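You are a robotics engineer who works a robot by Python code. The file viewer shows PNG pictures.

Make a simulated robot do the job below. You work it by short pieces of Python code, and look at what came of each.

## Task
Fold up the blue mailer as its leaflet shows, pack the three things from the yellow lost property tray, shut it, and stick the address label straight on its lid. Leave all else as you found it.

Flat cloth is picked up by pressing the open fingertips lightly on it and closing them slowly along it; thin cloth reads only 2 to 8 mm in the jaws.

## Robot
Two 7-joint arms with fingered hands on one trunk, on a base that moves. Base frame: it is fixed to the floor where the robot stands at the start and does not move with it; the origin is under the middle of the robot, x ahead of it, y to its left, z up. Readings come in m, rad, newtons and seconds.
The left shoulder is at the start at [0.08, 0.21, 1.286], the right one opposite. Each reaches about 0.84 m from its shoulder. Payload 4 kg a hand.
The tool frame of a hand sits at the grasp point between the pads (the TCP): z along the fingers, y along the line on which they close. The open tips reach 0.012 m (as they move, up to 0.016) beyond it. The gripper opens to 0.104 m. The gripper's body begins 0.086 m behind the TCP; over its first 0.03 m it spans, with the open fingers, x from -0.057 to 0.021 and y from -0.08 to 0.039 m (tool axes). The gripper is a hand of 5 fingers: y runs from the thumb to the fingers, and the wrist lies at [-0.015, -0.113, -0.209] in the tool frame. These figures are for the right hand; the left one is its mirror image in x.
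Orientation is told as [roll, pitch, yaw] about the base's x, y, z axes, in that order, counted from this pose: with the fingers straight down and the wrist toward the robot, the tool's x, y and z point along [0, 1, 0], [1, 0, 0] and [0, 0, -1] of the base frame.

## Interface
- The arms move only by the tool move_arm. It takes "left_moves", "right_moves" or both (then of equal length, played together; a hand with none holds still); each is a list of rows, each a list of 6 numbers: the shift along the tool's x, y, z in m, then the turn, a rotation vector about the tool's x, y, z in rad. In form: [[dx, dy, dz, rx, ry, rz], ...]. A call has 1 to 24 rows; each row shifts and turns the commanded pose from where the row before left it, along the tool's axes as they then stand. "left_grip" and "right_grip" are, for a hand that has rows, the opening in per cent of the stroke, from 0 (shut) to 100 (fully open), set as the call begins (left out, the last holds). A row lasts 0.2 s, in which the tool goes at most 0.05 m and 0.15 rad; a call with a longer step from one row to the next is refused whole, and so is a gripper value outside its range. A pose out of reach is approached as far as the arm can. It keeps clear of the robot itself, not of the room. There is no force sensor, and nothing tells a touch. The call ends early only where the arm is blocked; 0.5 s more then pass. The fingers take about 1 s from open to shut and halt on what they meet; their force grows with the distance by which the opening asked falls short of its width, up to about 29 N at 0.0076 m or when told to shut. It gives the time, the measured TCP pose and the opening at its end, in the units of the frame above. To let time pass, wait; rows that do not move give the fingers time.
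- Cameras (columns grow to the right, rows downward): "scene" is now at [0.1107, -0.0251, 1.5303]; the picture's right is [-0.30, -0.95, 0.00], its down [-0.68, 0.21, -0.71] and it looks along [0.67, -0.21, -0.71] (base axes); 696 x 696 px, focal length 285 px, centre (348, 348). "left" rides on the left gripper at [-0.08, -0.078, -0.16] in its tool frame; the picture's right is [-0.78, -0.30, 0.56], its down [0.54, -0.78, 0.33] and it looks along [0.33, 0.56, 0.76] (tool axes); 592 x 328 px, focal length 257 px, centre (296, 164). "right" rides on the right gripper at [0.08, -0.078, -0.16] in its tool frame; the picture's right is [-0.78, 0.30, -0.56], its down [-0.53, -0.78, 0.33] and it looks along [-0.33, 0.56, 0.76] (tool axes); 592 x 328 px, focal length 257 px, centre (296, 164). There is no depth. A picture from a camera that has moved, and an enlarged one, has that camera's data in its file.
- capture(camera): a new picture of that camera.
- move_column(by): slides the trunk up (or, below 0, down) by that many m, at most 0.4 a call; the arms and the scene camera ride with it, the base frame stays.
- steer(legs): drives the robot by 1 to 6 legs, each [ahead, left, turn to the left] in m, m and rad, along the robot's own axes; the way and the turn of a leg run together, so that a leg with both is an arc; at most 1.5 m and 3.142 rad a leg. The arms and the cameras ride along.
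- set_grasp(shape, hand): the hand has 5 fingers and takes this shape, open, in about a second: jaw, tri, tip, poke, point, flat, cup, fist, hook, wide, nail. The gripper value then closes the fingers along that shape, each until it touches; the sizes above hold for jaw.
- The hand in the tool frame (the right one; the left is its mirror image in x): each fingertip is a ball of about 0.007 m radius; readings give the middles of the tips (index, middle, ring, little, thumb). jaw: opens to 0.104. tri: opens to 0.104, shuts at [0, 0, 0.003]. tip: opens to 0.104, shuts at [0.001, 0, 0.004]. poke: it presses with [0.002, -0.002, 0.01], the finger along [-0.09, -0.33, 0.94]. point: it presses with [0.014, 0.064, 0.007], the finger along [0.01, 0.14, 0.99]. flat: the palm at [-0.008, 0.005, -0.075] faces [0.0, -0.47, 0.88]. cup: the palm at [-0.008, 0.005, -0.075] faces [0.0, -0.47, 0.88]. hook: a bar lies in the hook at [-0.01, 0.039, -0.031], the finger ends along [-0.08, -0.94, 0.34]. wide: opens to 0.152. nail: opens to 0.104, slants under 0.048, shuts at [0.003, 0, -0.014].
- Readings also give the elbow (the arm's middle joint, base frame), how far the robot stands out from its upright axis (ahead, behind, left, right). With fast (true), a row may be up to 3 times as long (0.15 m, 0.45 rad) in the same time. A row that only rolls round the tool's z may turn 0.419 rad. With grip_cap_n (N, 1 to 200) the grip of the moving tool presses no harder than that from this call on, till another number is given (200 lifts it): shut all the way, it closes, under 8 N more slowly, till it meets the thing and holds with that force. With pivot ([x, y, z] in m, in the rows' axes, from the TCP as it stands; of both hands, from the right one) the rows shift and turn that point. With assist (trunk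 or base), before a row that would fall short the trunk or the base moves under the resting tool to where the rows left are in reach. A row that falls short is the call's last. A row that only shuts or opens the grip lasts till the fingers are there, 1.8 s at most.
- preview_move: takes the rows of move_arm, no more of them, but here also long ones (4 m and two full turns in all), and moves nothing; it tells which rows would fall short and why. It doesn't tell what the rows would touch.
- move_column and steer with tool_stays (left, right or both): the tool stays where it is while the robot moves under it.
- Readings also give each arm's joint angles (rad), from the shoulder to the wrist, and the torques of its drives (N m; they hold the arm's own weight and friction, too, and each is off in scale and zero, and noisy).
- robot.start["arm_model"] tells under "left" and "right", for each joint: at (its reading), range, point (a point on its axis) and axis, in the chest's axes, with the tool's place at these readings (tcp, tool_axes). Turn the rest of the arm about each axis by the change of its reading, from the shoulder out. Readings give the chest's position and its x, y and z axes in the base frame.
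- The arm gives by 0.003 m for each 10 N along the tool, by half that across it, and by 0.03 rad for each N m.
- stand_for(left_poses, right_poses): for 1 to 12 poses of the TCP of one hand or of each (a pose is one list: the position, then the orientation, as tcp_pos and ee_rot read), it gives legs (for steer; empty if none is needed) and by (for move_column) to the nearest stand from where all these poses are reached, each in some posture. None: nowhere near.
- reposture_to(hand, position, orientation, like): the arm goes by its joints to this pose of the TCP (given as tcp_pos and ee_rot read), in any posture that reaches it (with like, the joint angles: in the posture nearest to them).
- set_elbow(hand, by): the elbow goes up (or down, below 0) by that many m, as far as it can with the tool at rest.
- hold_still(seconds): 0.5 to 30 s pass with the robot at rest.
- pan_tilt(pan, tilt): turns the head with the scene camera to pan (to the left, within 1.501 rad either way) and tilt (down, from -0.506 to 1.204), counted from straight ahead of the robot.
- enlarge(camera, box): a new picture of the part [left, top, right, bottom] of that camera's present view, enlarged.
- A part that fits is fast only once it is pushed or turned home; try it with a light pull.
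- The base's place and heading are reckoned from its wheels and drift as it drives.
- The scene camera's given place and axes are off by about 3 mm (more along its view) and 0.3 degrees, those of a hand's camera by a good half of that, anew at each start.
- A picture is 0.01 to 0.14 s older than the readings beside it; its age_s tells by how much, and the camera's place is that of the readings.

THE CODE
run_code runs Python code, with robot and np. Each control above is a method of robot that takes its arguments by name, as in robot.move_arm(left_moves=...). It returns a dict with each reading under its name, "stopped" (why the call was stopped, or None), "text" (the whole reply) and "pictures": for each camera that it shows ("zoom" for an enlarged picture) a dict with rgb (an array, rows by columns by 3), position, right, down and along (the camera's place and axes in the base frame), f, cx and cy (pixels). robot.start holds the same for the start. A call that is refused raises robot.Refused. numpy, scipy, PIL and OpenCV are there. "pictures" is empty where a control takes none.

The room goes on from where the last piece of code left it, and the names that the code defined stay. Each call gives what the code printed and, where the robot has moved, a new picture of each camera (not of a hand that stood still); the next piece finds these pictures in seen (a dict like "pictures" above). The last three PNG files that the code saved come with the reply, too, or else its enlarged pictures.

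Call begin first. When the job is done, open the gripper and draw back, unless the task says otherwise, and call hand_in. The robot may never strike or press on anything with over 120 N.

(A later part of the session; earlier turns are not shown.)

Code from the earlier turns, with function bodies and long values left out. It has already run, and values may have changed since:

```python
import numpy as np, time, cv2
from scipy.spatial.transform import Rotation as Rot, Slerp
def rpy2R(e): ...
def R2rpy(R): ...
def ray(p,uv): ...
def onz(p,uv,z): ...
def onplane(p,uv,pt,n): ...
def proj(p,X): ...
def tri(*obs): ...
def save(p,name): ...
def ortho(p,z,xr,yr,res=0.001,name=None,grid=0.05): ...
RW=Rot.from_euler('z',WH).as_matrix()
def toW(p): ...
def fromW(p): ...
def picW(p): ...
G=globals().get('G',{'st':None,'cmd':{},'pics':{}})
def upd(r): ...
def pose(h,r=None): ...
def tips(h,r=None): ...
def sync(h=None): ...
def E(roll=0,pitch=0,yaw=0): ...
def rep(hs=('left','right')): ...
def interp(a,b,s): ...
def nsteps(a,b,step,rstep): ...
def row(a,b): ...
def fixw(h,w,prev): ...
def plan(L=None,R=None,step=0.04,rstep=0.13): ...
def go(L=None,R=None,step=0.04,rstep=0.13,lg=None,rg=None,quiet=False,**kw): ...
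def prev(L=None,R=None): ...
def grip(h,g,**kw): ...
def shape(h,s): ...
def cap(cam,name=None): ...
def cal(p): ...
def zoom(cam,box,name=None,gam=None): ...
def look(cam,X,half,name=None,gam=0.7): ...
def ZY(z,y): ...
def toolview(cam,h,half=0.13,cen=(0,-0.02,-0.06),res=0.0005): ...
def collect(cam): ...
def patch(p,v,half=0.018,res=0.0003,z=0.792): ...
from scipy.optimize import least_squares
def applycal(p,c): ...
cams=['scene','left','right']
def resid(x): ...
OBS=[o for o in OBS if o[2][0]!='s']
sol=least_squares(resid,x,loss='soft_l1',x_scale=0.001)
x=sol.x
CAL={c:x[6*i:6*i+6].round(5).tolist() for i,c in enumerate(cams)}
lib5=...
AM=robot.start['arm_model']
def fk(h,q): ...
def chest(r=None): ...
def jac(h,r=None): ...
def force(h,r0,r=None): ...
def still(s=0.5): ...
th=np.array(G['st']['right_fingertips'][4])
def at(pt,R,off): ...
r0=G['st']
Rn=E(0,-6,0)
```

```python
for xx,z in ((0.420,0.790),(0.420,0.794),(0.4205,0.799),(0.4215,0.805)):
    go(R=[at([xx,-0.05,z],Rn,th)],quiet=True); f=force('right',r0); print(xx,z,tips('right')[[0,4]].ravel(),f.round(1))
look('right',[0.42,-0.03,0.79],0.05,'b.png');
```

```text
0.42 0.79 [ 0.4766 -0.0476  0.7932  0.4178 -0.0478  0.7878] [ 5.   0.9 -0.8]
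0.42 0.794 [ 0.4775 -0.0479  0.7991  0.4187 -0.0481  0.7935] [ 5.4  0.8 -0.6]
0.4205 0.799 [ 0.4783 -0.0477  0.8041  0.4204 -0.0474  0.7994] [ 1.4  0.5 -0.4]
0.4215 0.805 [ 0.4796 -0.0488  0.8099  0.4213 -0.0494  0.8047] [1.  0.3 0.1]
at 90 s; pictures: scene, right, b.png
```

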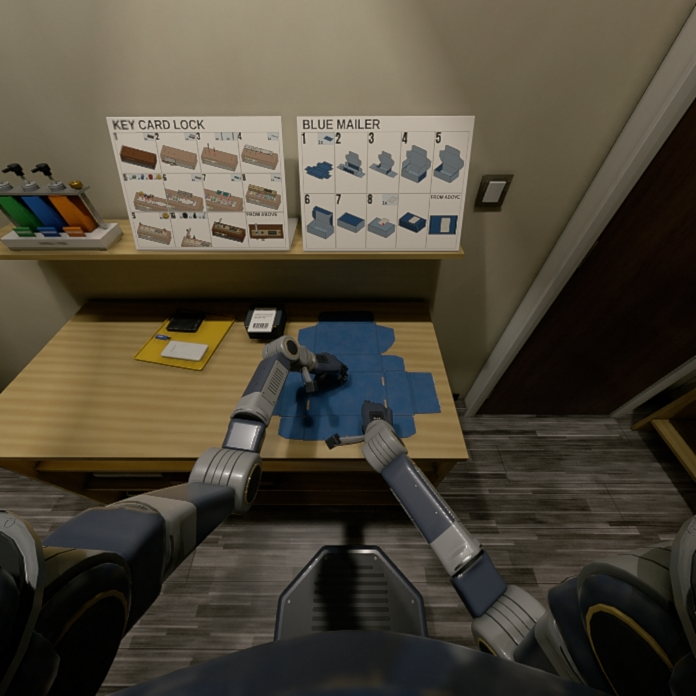

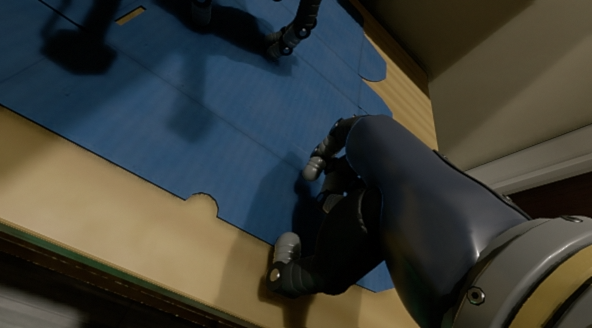

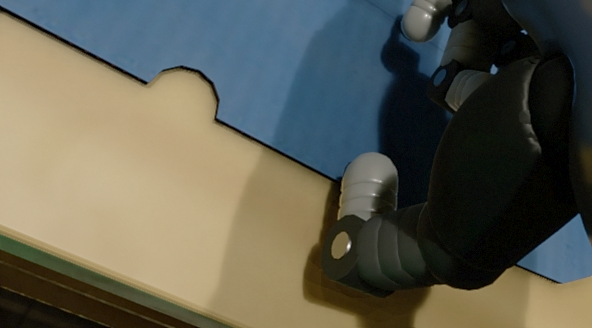

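```python
pa=look('right',[0.42,0.02,0.79],0.04,'a.png'); pb=look('scene',[0.50,0.0,0.79],0.24,'b.png'); pc=look('left',[0.46,-0.1,0.79],0.1,'c.png')
```

```text
at 90 s; pictures: a.png, b.png, c.png
```

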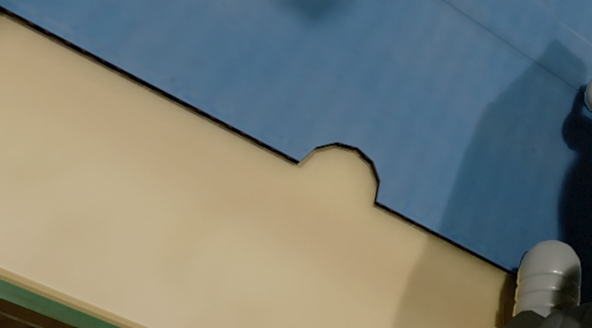

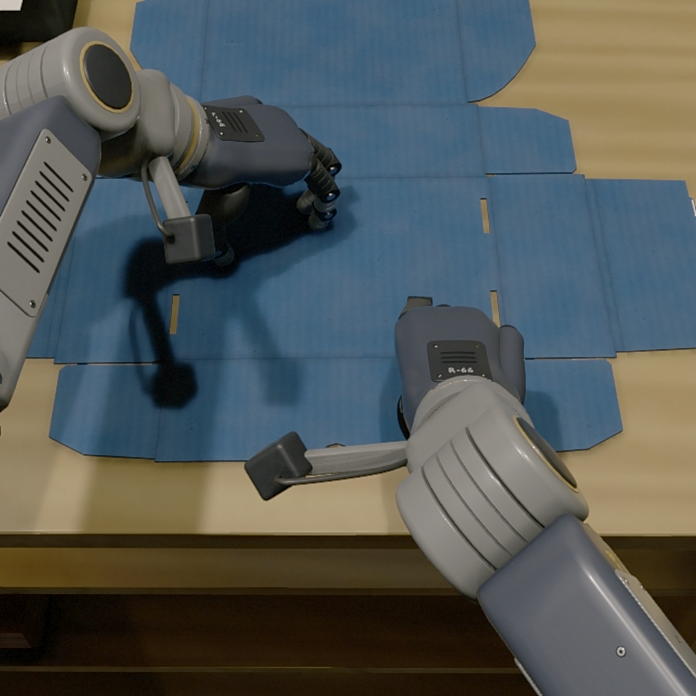

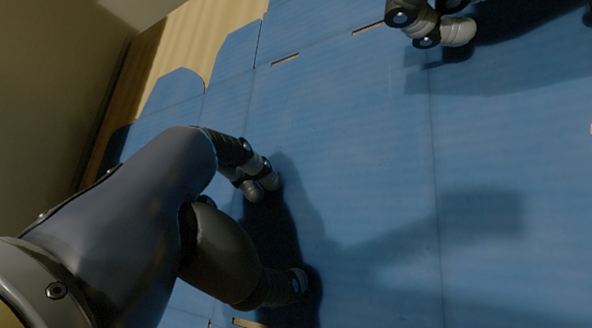

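```python
go(R=[at([0.41,-0.05,0.86],Rn,th),([0.40,-0.28,0.92],E(0,0,30))],quiet=True)
go(L=[[0.59,0.06,0.792]],quiet=True)
go(L=[([0.505,0.055,0.792],E(0,0,-62))],step=0.012)
def top(name='a.png',xr=(0.28,0.95),yr=(-0.36,0.36),z=0.784,res=0.0008,grid=0.05):
    c=np.array([np.mean(xr),np.mean(yr),z]); p=look('scene',c,max(yr[1]-yr[0],xr[1]-xr[0])*0.6); ortho(p,z,xr,yr,res,name,grid); return p
open('lib.py','a').write('''
def top(name='a.png',xr=(0.28,0.95),yr=(-0.36,0.36),z=0.784,res=0.0008,grid=0.05):
    c=np.array([np.mean(xr),np.mean(yr),z]); p=look('scene',c,max(yr[1]-yr[0],xr[1]-xr[0])*0.6); ortho(p,z,xr,yr,res,name,grid); return p
''')
top();
```

```text
left p [0.5066 0.0536 0.7941] rpy [  0.3  -0.1 -62. ] err mm [ 1.6 -1.4  2.1] deg 0.3 gap 0.0629 tri q [-0.05  0.36 -0.11  1.17  0.59 -1.16 -1.07]
at 95 s; pictures: scene, right, left, a.png
```

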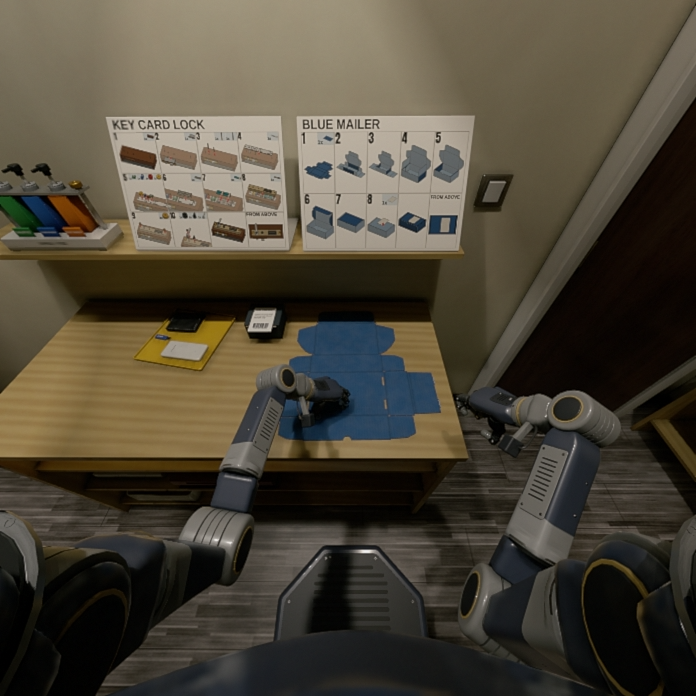

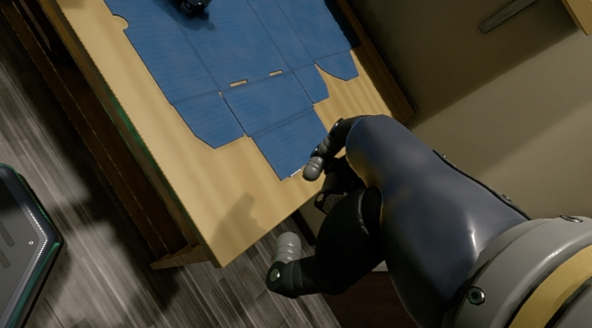

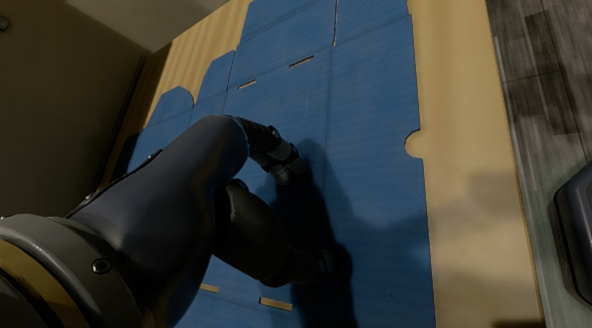

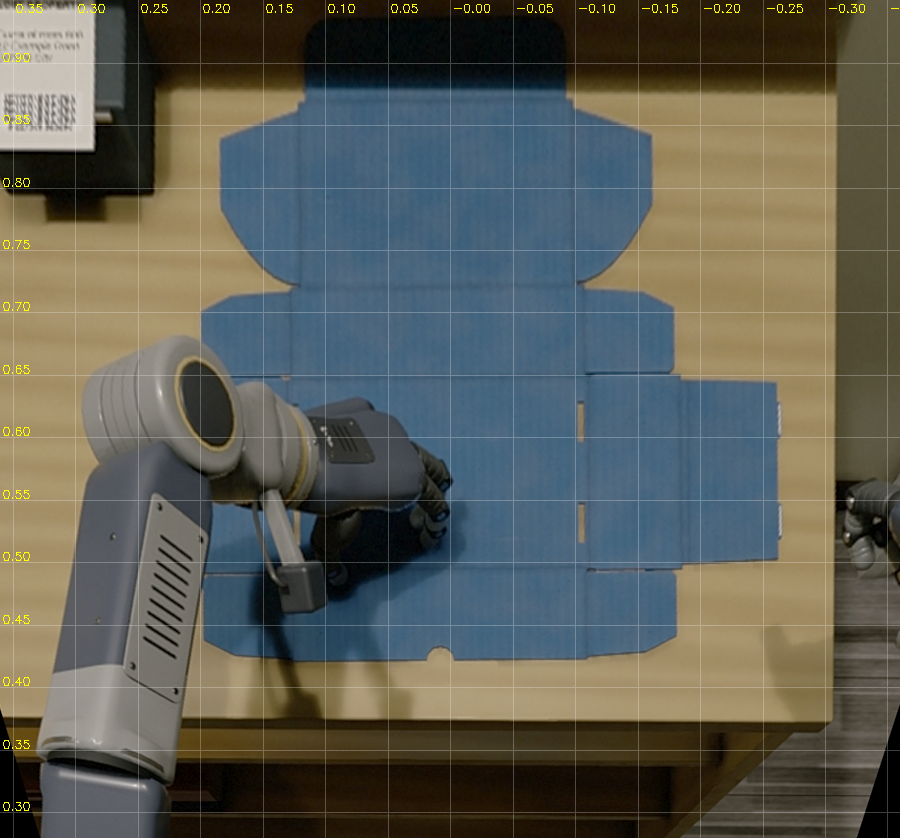

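```python
go(L=[[0.505,0.055,0.81],[0.60,0.03,0.81],[0.60,0.03,0.80]],quiet=True)
r0=G['st']
for z in (0.793,0.789):
    go(L=[[0.60,0.03,z]],quiet=True); print(z,tips('left')[[0,1,4],2],force('left',r0).round(1))
for xx in (0.595,0.59,0.58,0.57):
    go(L=[[xx,0.03,0.789]],quiet=True,step=0.005); print(xx,pose('left')[0],tips('left')[[0,1,4],2],force('left',r0).round(1))
top();
```

```text
0.793 [0.7899 0.7904 0.7904] [-0.3 -0.3 -1. ]
0.789 [0.7901 0.7902 0.7902] [ 1.2  0.3 -7.2]
0.595 [0.5986 0.0278 0.7934] [0.7898 0.7902 0.7908] [-2.7 -0.9 -8.1]
0.59 [0.595  0.0301 0.7949] [0.7907 0.7917 0.7922] [-4.3  0.  -6.6]
0.58 [0.5842 0.0295 0.7946] [0.7903 0.791  0.7911] [-3.1 -0.4 -8.2]
0.57 [0.5745 0.0293 0.7953] [0.7908 0.7917 0.7919] [-3.1 -0.3 -9.6]
at 101 s; pictures: scene, left, a.png
```

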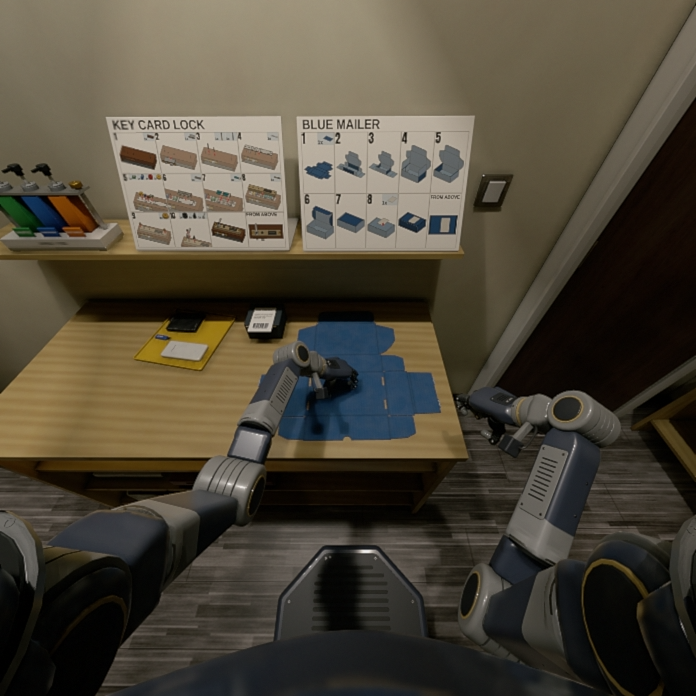

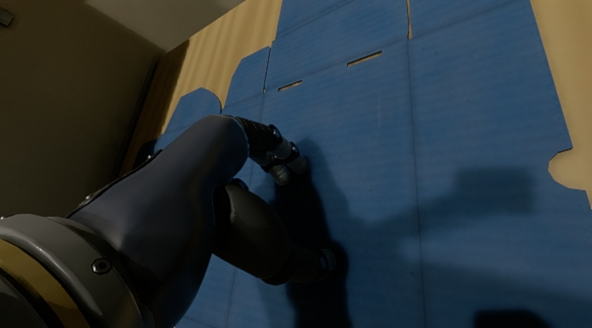

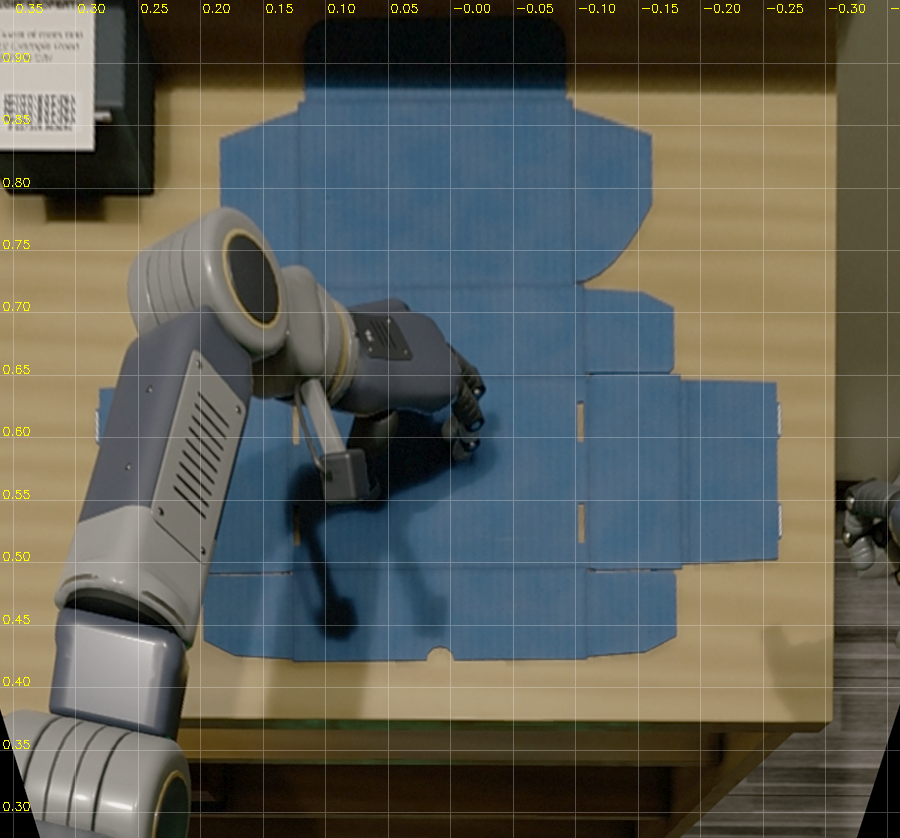

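```python
go(L=[[0.57,0.03,0.81]],quiet=True)
shape('left','jaw'); grip('left',100)
go(L=[([0.59,0.02,0.80],E(0,0,-75))],quiet=True)
r0=G['st']
for z in (0.793,0.789):
    go(L=[[0.59,0.02,z]],quiet=True); print(z,tips('left')[:,2],force('left',r0).round(1))
for xx in (0.585,0.58,0.57,0.56):
    go(L=[[xx,0.02,0.789]],quiet=True,step=0.005); print(xx,pose('left')[0],tips('left')[:,2],force('left',r0).round(1))
top();
```

```text
0.793 [0.7908 0.791  0.794  0.8133 0.794 ] [ 0.  -0.2 -0.6]
0.789 [0.7899 0.7897 0.7933 0.8125 0.7919] [ 1.1 -0.7 -6.7]
0.585 [0.5882 0.0185 0.7933] [0.7907 0.7897 0.7942 0.8135 0.7918] [-2.5 -0.9 -4.8]
0.58 [0.5822 0.0202 0.7933] [0.7907 0.7902 0.7941 0.8134 0.7918] [-2.1  0.4 -4.5]
0.57 [0.5735 0.0191 0.7936] [0.791  0.7915 0.7945 0.8138 0.7921] [-2.4  0.5 -6. ]
0.56 [0.5633 0.0191 0.7935] [0.791  0.7909 0.7945 0.8138 0.7919] [-2.  -0.4 -7.3]
at 108 s; pictures: scene, left, a.png
```

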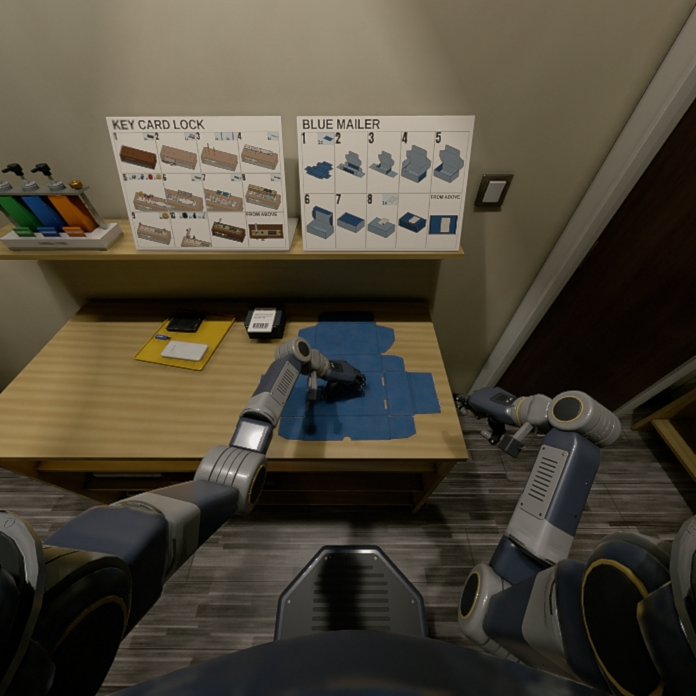

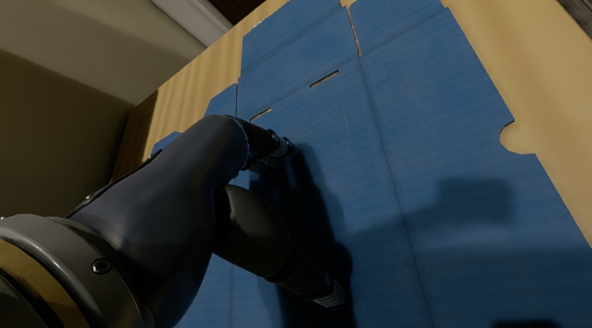

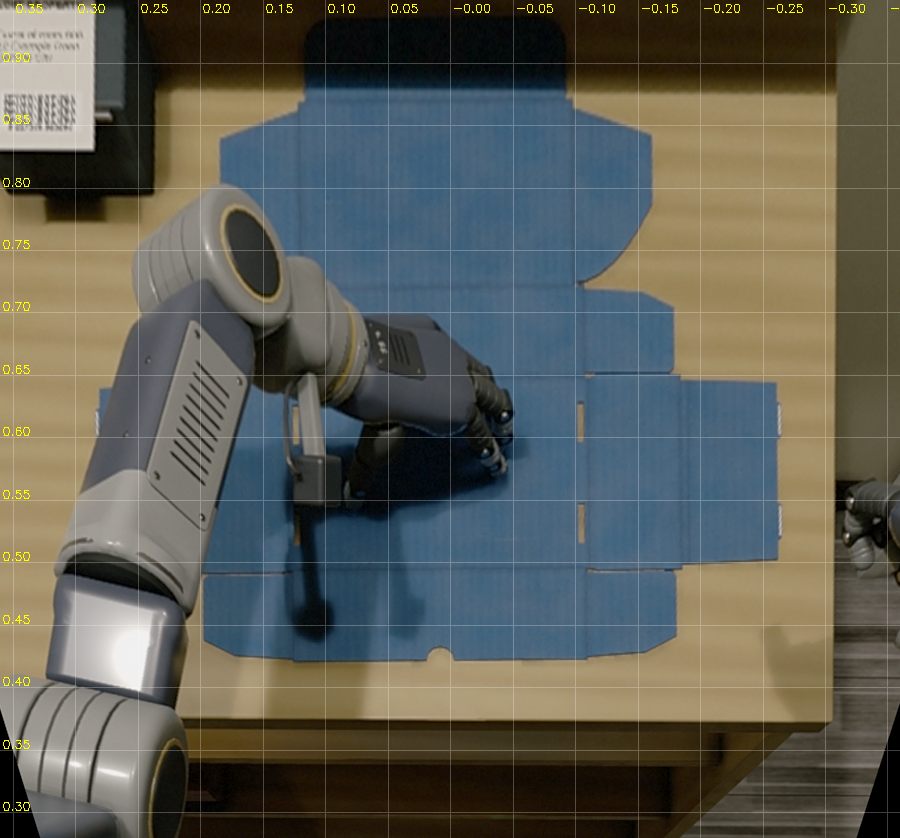

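```python
go(L=[[0.56,0.02,0.85]],quiet=True)
shape('left','poke'); shape('right','poke')
PK={'right':np.array([0.0023,-0.0004,0.003]),'left':np.array([-0.0023,-0.0004,0.003])}
open('lib.py','a').write("PK={'right':np.array([0.0023,-0.0004,0.003]),'left':np.array([-0.0023,-0.0004,0.003])}\n")
print(G['st']['left_fingertips'][0],G['st']['right_fingertips'][0])
Rp=E(0,-15,0)
go(L=[at([0.657,0.245,0.85],Rp,PK['left']),at([0.657,0.245,0.80],Rp,PK['left'])],R=[at([0.659,-0.22,0.85],Rp,PK['right']),at([0.659,-0.22,0.80],Rp,PK['right'])])
r0=G['st']
for z in (0.790,0.787):
    go(L=[at([0.657,0.245,z],Rp,PK['left'])],R=[at([0.659,-0.22,z],Rp,PK['right'])],quiet=True)
    print(z,tips('left')[0],force('left',r0).round(1),tips('right')[0],force('right',r0).round(1))
for d in (0.015,0.03):
    go(L=[at([0.657-d,0.245,0.787],Rp,PK['left'])],R=[at([0.659-d,-0.22,0.787],Rp,PK['right'])],quiet=True,step=0.006)
    print(d,tips('left')[0],force('left',r0).round(1),tips('right')[0],force('right',r0).round(1))
top();
```

```text
[-0.0036, -0.008, -0.0001] [0.0023, 0.005, 0.0045]
left p [0.6566 0.2475 0.8021] rpy [ -0.1 -15.    0.1] err mm [-0.   0.2 -0.9] deg 0.1 gap 0.0 poke q [ 0.05  0.46  0.15  0.94  0.21 -0.51 -0.35]
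right p [ 0.6593 -0.2214  0.8028] rpy [  0.2 -14.8   0.2] err mm [ 0.7  0.9 -0.2] deg 0.3 gap 0.0 poke q [-0.03  0.46  0.16  0.95  0.11 -0.5  -0.23]
0.79 [0.6479 0.2425 0.7917] [ 2.7  0.  -1.9] [ 0.6585 -0.2195  0.7909] [ 0.6 -0.1 -0.4]
0.787 [0.6497 0.2439 0.7878] [ 1.4 -0.1 -0.8] [ 0.6596 -0.2197  0.788 ] [ 1.4  0.  -0.9]
0.015 [0.6343 0.2426 0.7889] [ 2.   0.1 -2.3] [ 0.6442 -0.2174  0.789 ] [ 0.3 -0.2 -1.5]
0.03 [0.6242 0.2451 0.7885] [-0.2  0.1 -3.2] [ 0.6281 -0.2184  0.7872] [-0.3 -0.2 -2.2]
at 119 s; pictures: scene, right, left, a.png
```

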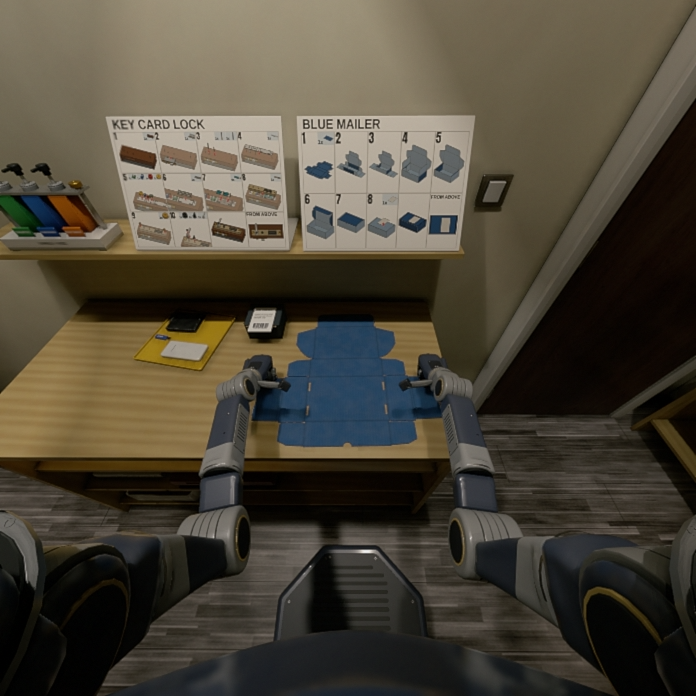

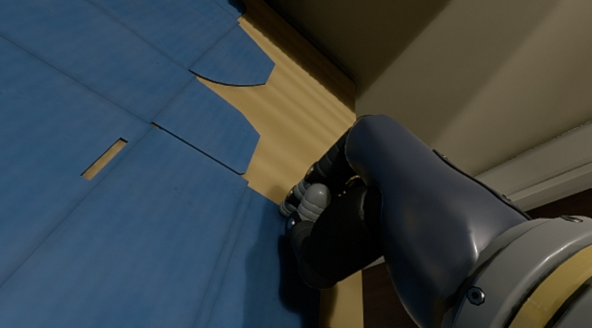

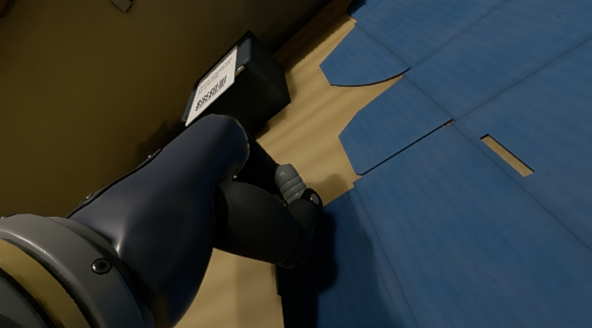

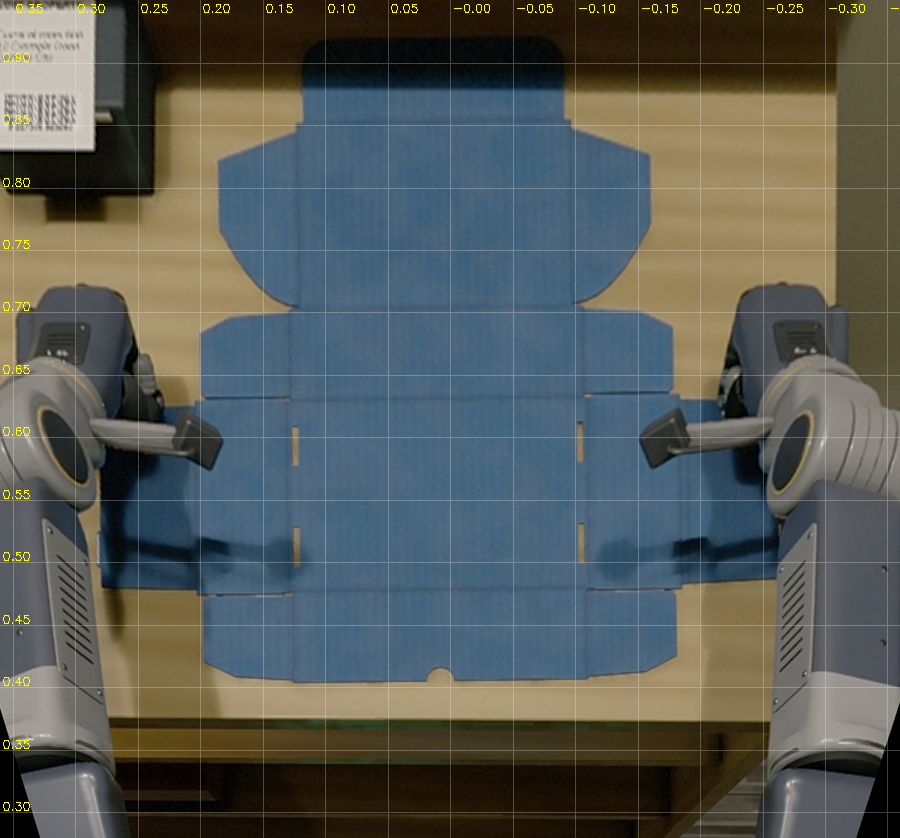

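```python
print(G['st']['left_fingertips'],G['st']['right_fingertips'])
for d in (0.04,0.05):
    go(L=[at([0.657-d,0.245,0.787],Rp,PK['left'])],R=[at([0.659-d,-0.22,0.787],Rp,PK['right'])],quiet=True,step=0.005)
    print(d,tips('left')[0],force('left',r0).round(1),tips('right')[0],force('right',r0).round(1))
top(); look('right',tips('right')[0],0.03,'b.png'); look('left',tips('left')[0],0.04,'c.png');
```

```text
[[-0.0027, -0.0046, 0.0014], [0.0088, -0.0028, -0.0476], [0.0249, -0.0067, -0.0553], [0.037, -0.0087, -0.0623], [-0.0155, 0.0081, -0.0386]] [[0.002, -0.0007, 0.0035], [-0.0094, -0.0023, -0.0466], [-0.0253, -0.0074, -0.055], [-0.0371, -0.0085, -0.0626], [0.0054, -0.0035, -0.0408]]
0.04 [0.6164 0.2441 0.7888] [-0.   0.3 -3.1] [ 0.621  -0.2179  0.7881] [-2.3 -0.8 -2. ]
0.05 [0.623  0.2488 0.7883] [ 0.2  0.1 -2.7] [ 0.6079 -0.2187  0.7903] [-3.1 -0.8 -1.2]
at 121 s; pictures: scene, right, left, a.png, b.png, c.png
```

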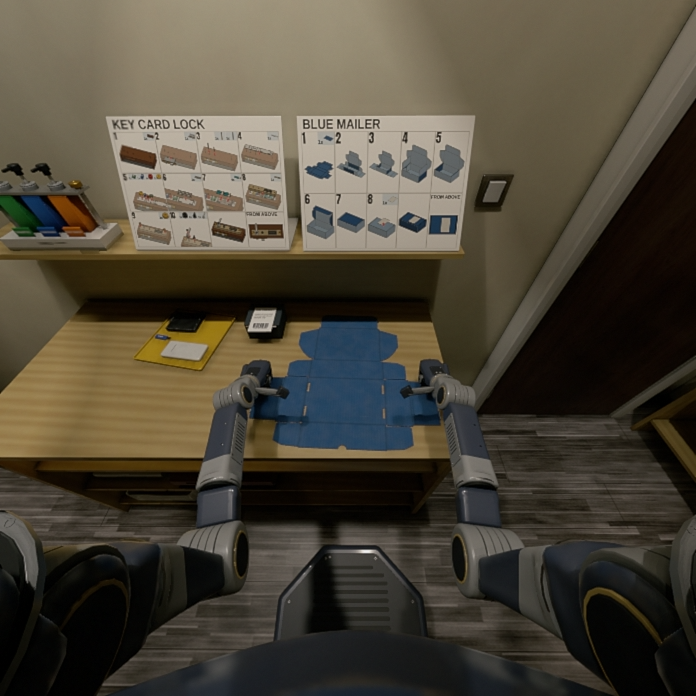

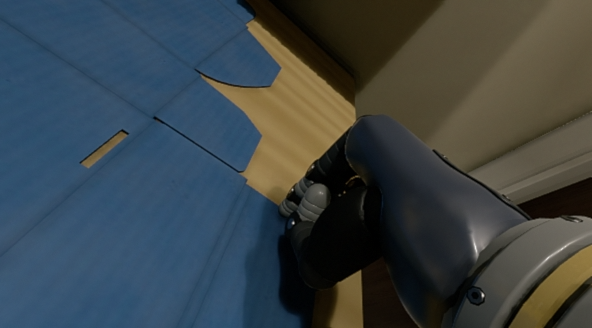

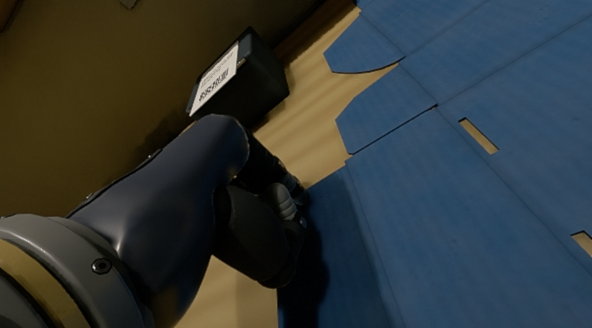

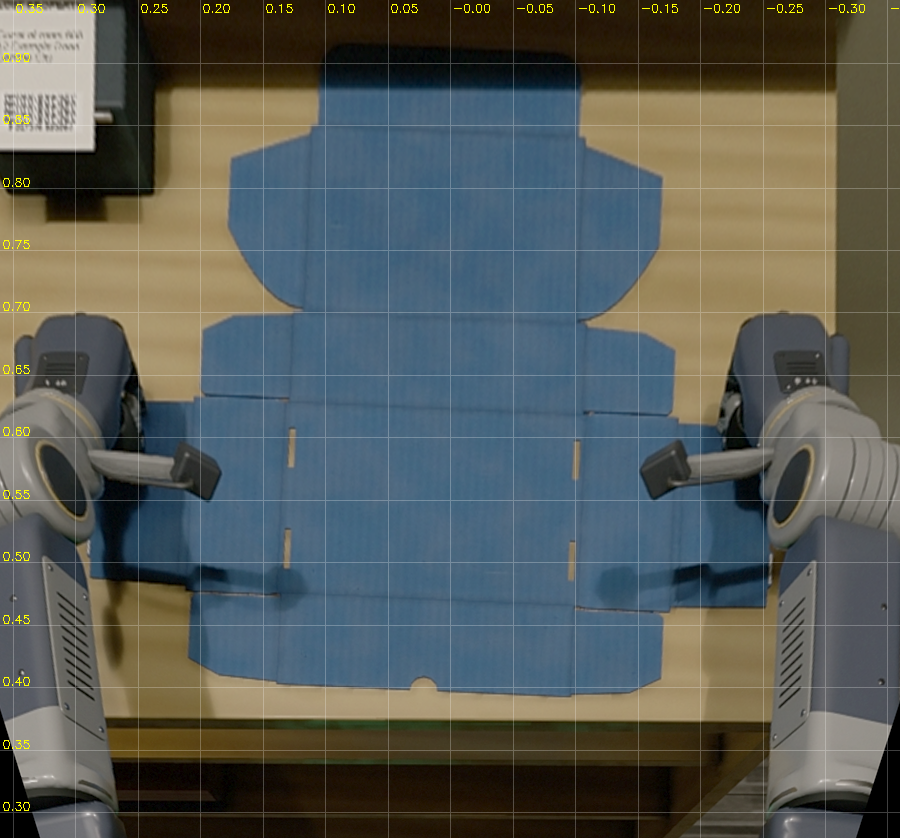

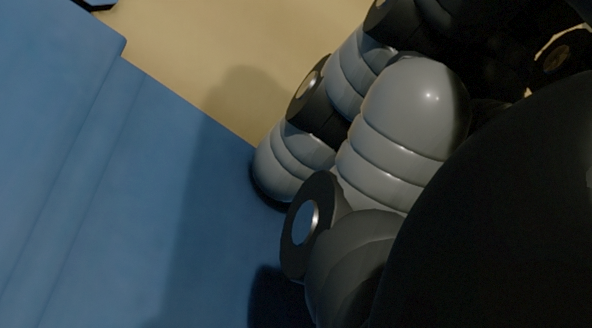

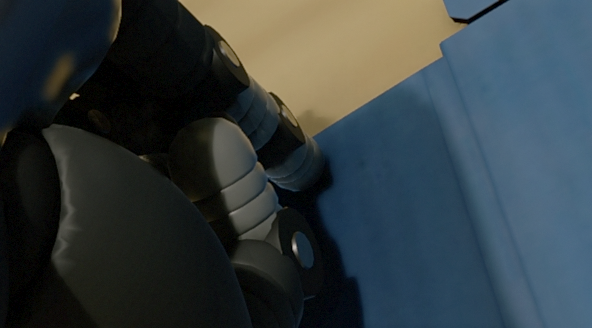

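```python
go(L=[at([0.61,0.245,0.81],Rp,PK['left']),at([0.645,0.245,0.81],Rp,PK['left'])],quiet=True)
print(G['st']['left_fingertips'])
off=np.array(G['st']['left_fingertips'][0])
go(L=[at([0.645,0.245,0.7865],Rp,off)],quiet=True); print(tips('left')[0])
go(L=[at([0.615,0.245,0.7865],Rp,off)],quiet=True,step=0.006); print(tips('left')[0])
go(L=[at([0.555,0.245,0.7865],Rp,off)],R=[at([0.552,-0.22,0.7865],Rp,PK['right'])],quiet=True,step=0.006)
print(tips('left')[0],tips('right')[0])
top();
```

```text
[[-0.0028, -0.0022, 0.0018], [0.0088, -0.0028, -0.0476], [0.0249, -0.0067, -0.0553], [0.037, -0.0087, -0.0623], [-0.0062, -0.0031, -0.0405]]
[0.6482 0.245  0.7877]
[0.6212 0.2455 0.7874]
[0.5559 0.2449 0.7855] [ 0.5527 -0.2191  0.7881]
at 127 s; pictures: scene, right, left, a.png
```

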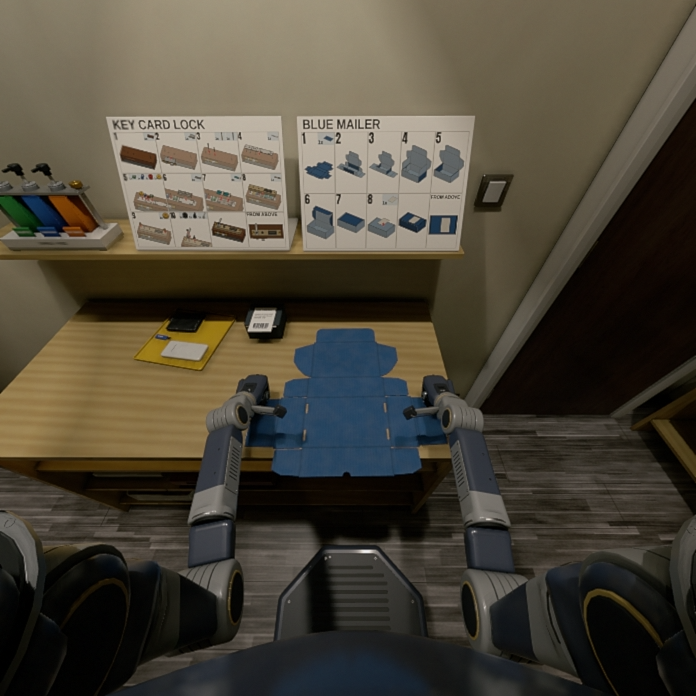

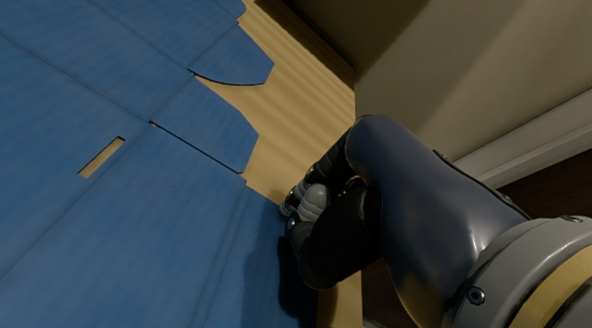

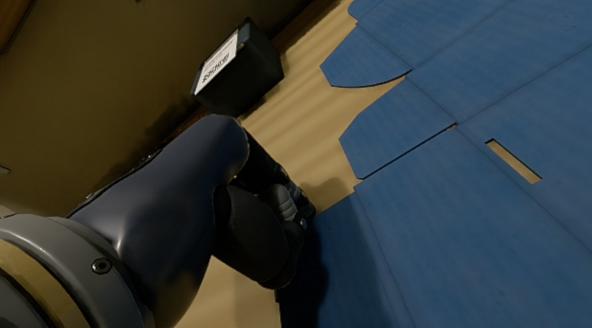

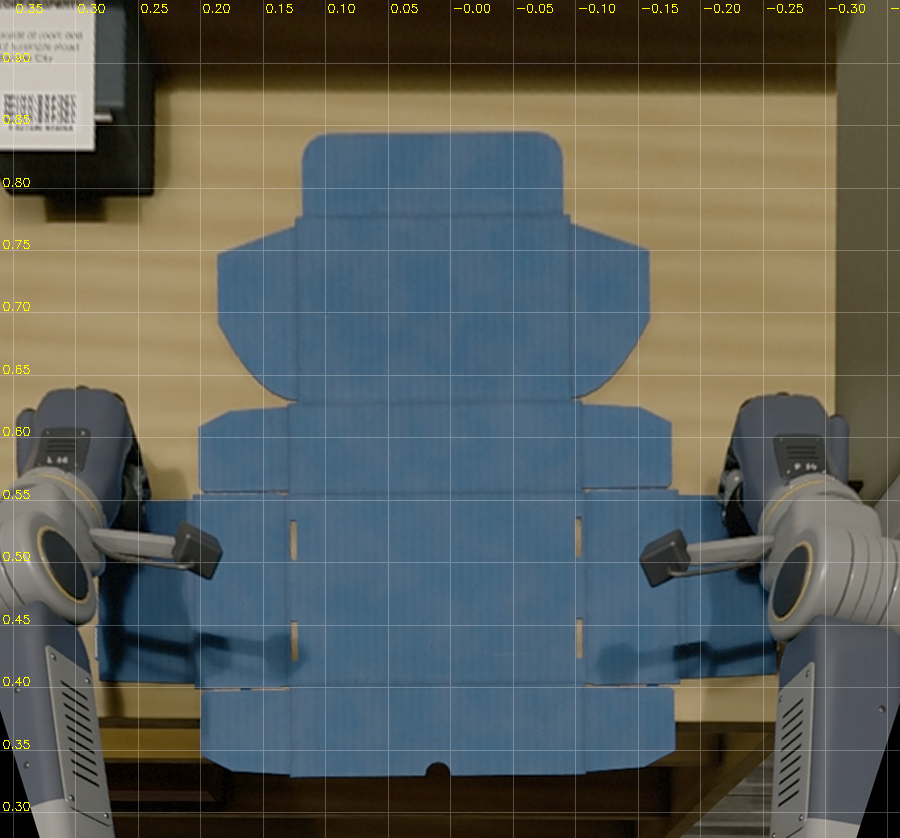

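```python
go(L=[at([0.565,0.245,0.86],Rp,PK['left'])],R=[at([0.565,-0.22,0.86],Rp,PK['right'])],quiet=True)
shape('left','jaw'); grip('left',100)
go(L=[([0.49,0.035,0.86],E(0,0,-80)),([0.49,0.035,0.80],None)],R=[([0.36,-0.25,0.88],E(0,-20,30))],quiet=True)
rL=G['st']
go(L=[[0.49,0.035,0.787]],quiet=True); print(tips('left'),force('left',rL))
def arc(c,e0,e1,th,r,o):
    t=np.radians(th); e0=np.array(e0,float); e1=np.array(e1,float)
    return np.array(c,float)+r*(np.cos(t)*e0+np.sin(t)*e1)+o*(np.sin(t)*e0-np.cos(t)*e1)
open('lib.py','a').write('''
def arc(c,e0,e1,th,r,o):
    t=np.radians(th); e0=np.array(e0,float); e1=np.array(e1,float)
    return np.array(c,float)+r*(np.cos(t)*e0+np.sin(t)*e1)+o*(np.sin(t)*e0-np.cos(t)*e1)
''')
for pit,yaw in ((-80,45),(-85,55),(-75,35)):
    Rf=E(0,pit,yaw)
    w=[at([0.30,-0.09,0.80],Rf,PK['right']),at([0.30,-0.09,0.76],Rf,PK['right']),at([0.347,-0.04,0.76],Rf,PK['right']),at(arc([0.402,-0.04,0.782],[-1,0,0],[0,0,1],45,0.055,0.008),Rf,PK['right'])]
    print(pit,yaw,prev(R=w)[:400])
```

```text
[[ 0.4935 -0.0204  0.7901]
 [ 0.5105 -0.0197  0.791 ]
 [ 0.5286 -0.0177  0.7952]
 [ 0.542  -0.0122  0.8132]
 [ 0.4796  0.0939  0.7902]] [ 0.9457 -0.2032 -8.7521]
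-80 45 right hand would fall short: row 3, 4 (row 3: joint 4, 6 at its end (1 is at the shoulder); short by 0.006 m and 0.0 rad; another posture of the arm reaches the last pose; with assist the robot looks for a place from which the rows are in reach)
right fingertips at the last pose, as now bent (base frame): [[0.496, -0.416, 0.817], [0.461, -0.454, 0.822], [0.463, -0.472, 0.82], [0.464, -0.486, 0.819
-85 55 right hand would fall short: row 2, 3, 4, 5 (row 2: joint 6 at its end (1 is at the shoulder); short by 0.011 m and 0.07 rad; another posture of the arm reaches the last pose; with assist the robot looks for a place from which the rows are in reach)
right fingertips at the last pose, as now bent (base frame): [[0.496, -0.416, 0.817], [0.468, -0.46, 0.818], [0.473, -0.477, 0.815], [0.477, -0.49, 0.
-75 35 every row is in reach
right fingertips at the last pose, as now bent (base frame): [[0.496, -0.416, 0.817], [0.456, -0.447, 0.827], [0.455, -0.465, 0.825], [0.453, -0.479, 0.825], [0.455, -0.431, 0.825]]
at 134 s; pictures: scene, right, left
```

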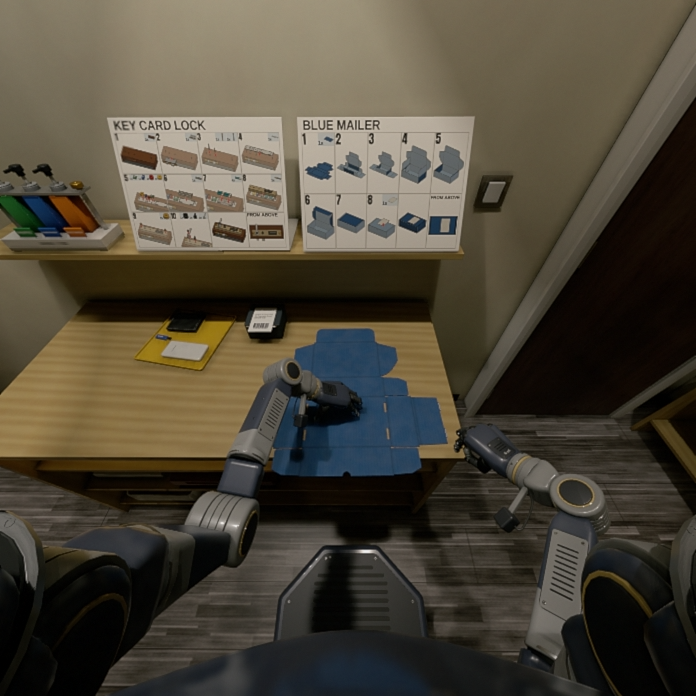

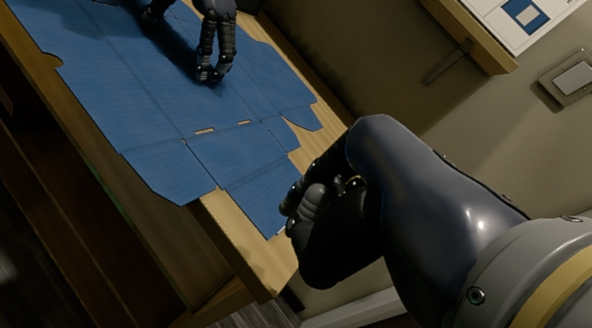

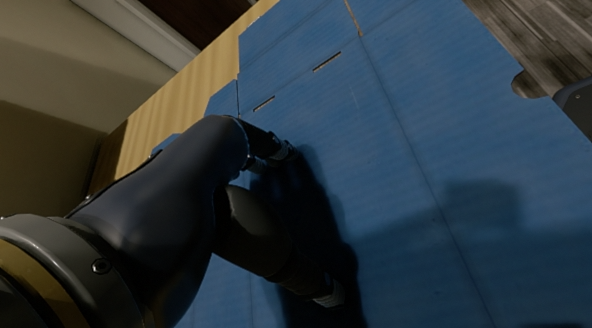

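```python
go(L=[[0.49,0.035,0.80],([0.495,0.062,0.80],E(0,0,-85)),[0.495,0.062,0.786]],quiet=True); print(force('left',rL))
shape('right','nail'); grip('right',45); th=np.array(G['st']['right_fingertips'][4]); print(G['st']['right_fingertips'])
Rn=E(0,-30,0)
w=[at([0.312,-0.065,0.85],Rn,th),at([0.312,-0.065,0.770],Rn,th),at([0.340,-0.065,0.770],Rn,th)]
print(prev(R=w)[:300])
go(R=w); r0=G['st']; print(tips('right'))
C=[0.402,-0.065,0.783]
for a in (0,10,20,30,45):
    go(R=[at(arc(C,[-1,0,0],[0,0,1],a,0.061,0.008),Rn,th)],quiet=True,step=0.01); print(a,tips('right')[4],force('right',r0).round(1))
look('scene',[0.45,0,0.8],0.25,'a.png');
```

```text
[ 1.0524  0.4214 -9.4864]
[[0.0013, 0.0293, -0.0146], [-0.0094, -0.0023, -0.0466], [-0.0254, -0.0082, -0.0558], [-0.0369, -0.0083, -0.062], [0.0011, -0.0301, -0.0144]]
every row is in reach
right fingertips at the last pose, as now bent (base frame): [[0.525, -0.447, 0.8], [0.479, -0.449, 0.813], [0.468, -0.463, 0.818], [0.463, -0.475, 0.823], [0.473, -0.438, 0.77]]
right p [ 0.3731 -0.0646  0.774 ] rpy [  0.1 -29.9  -0.1] err mm [-0.2  1.5  1.4] deg 0.1 gap 0.0464 nail q [-0.83 -0.35 -0.08  1.46  1.69  0.83 -1.31]
[[ 0.3912 -0.0634  0.8013]
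 [ 0.3479 -0.074   0.8132]
 [ 0.3381 -0.09    0.8183]
 [ 0.3349 -0.1015  0.8236]
 [ 0.3398 -0.0635  0.7715]]
0 [ 0.341  -0.0646  0.7739] [-1.8 -0.4  1.9]
10 [ 0.3399 -0.0634  0.7859] [-0.6  0.1  2.8]
20 [ 0.3424 -0.0621  0.7974] [-1.1  0.7  3.2]
30 [ 0.344  -0.0629  0.8063] [-0.1  1.4  4. ]
45 [ 0.353  -0.0645  0.8181] [5.3 3.2 1.5]
at 149 s; pictures: scene, right, left, a.png
```

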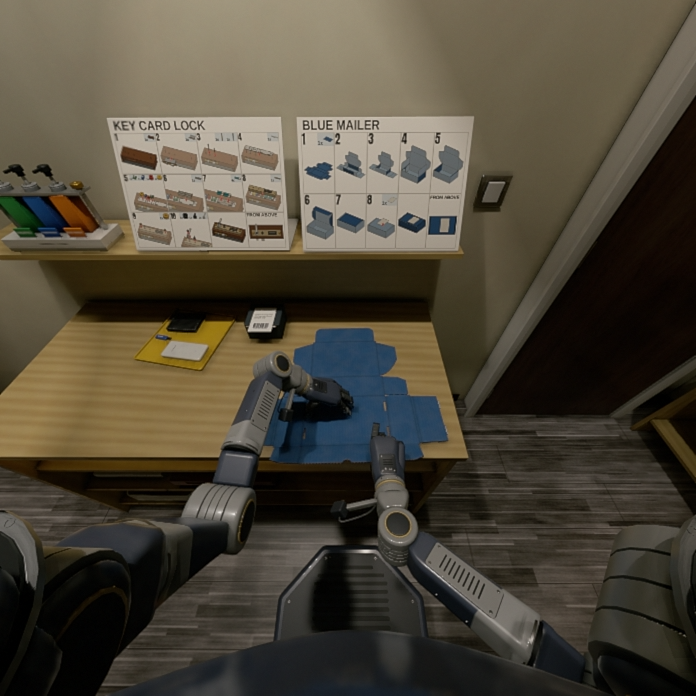

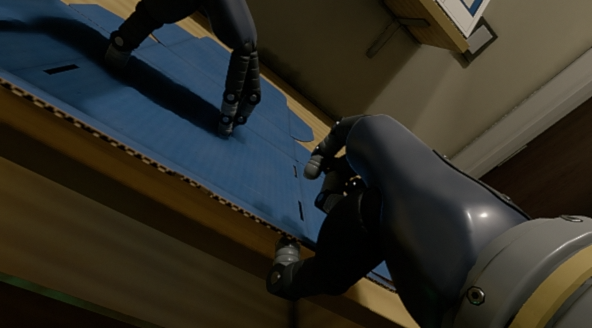

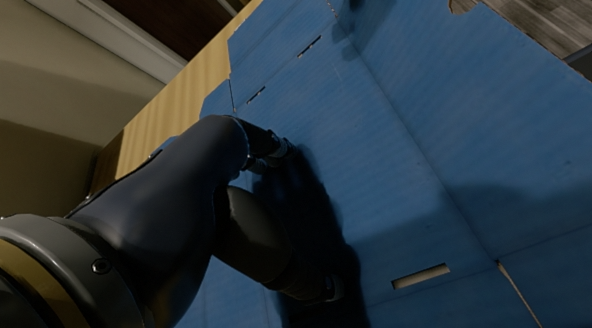

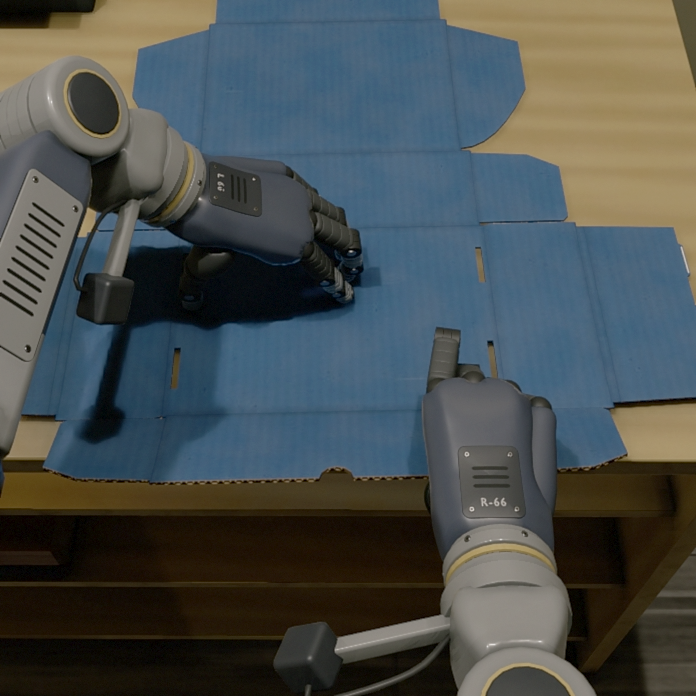

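```python
go(L=[[0.495,0.062,0.780]],quiet=True); print(force('left',rL),tips('left')[[0,1,2,4]])
C=[0.406,-0.065,0.783]
for a in (60,75,90):
    go(R=[at(arc(C,[-1,0,0],[0,0,1],a,0.060,0.008),Rn,th)],quiet=True,step=0.01); print(a,tips('right')[4],force('right',r0).round(1))
look('scene',[0.45,0,0.8],0.25,'a.png');
```

```text
[  1.5494   3.1012 -19.4631] [[0.496  0.003  0.7917]
 [0.5132 0.0016 0.7917]
 [0.5304 0.0039 0.7959]
 [0.4916 0.1165 0.7903]]
60 [ 0.3674 -0.0636  0.8329] [7.6 2.5 0.3]
75 [ 0.3805 -0.0632  0.8416] [6.2 2.3 1. ]
90 [ 0.396  -0.062   0.8447] [ 8.8  2.3 -0.6]
at 156 s; pictures: scene, right, left, a.png
```

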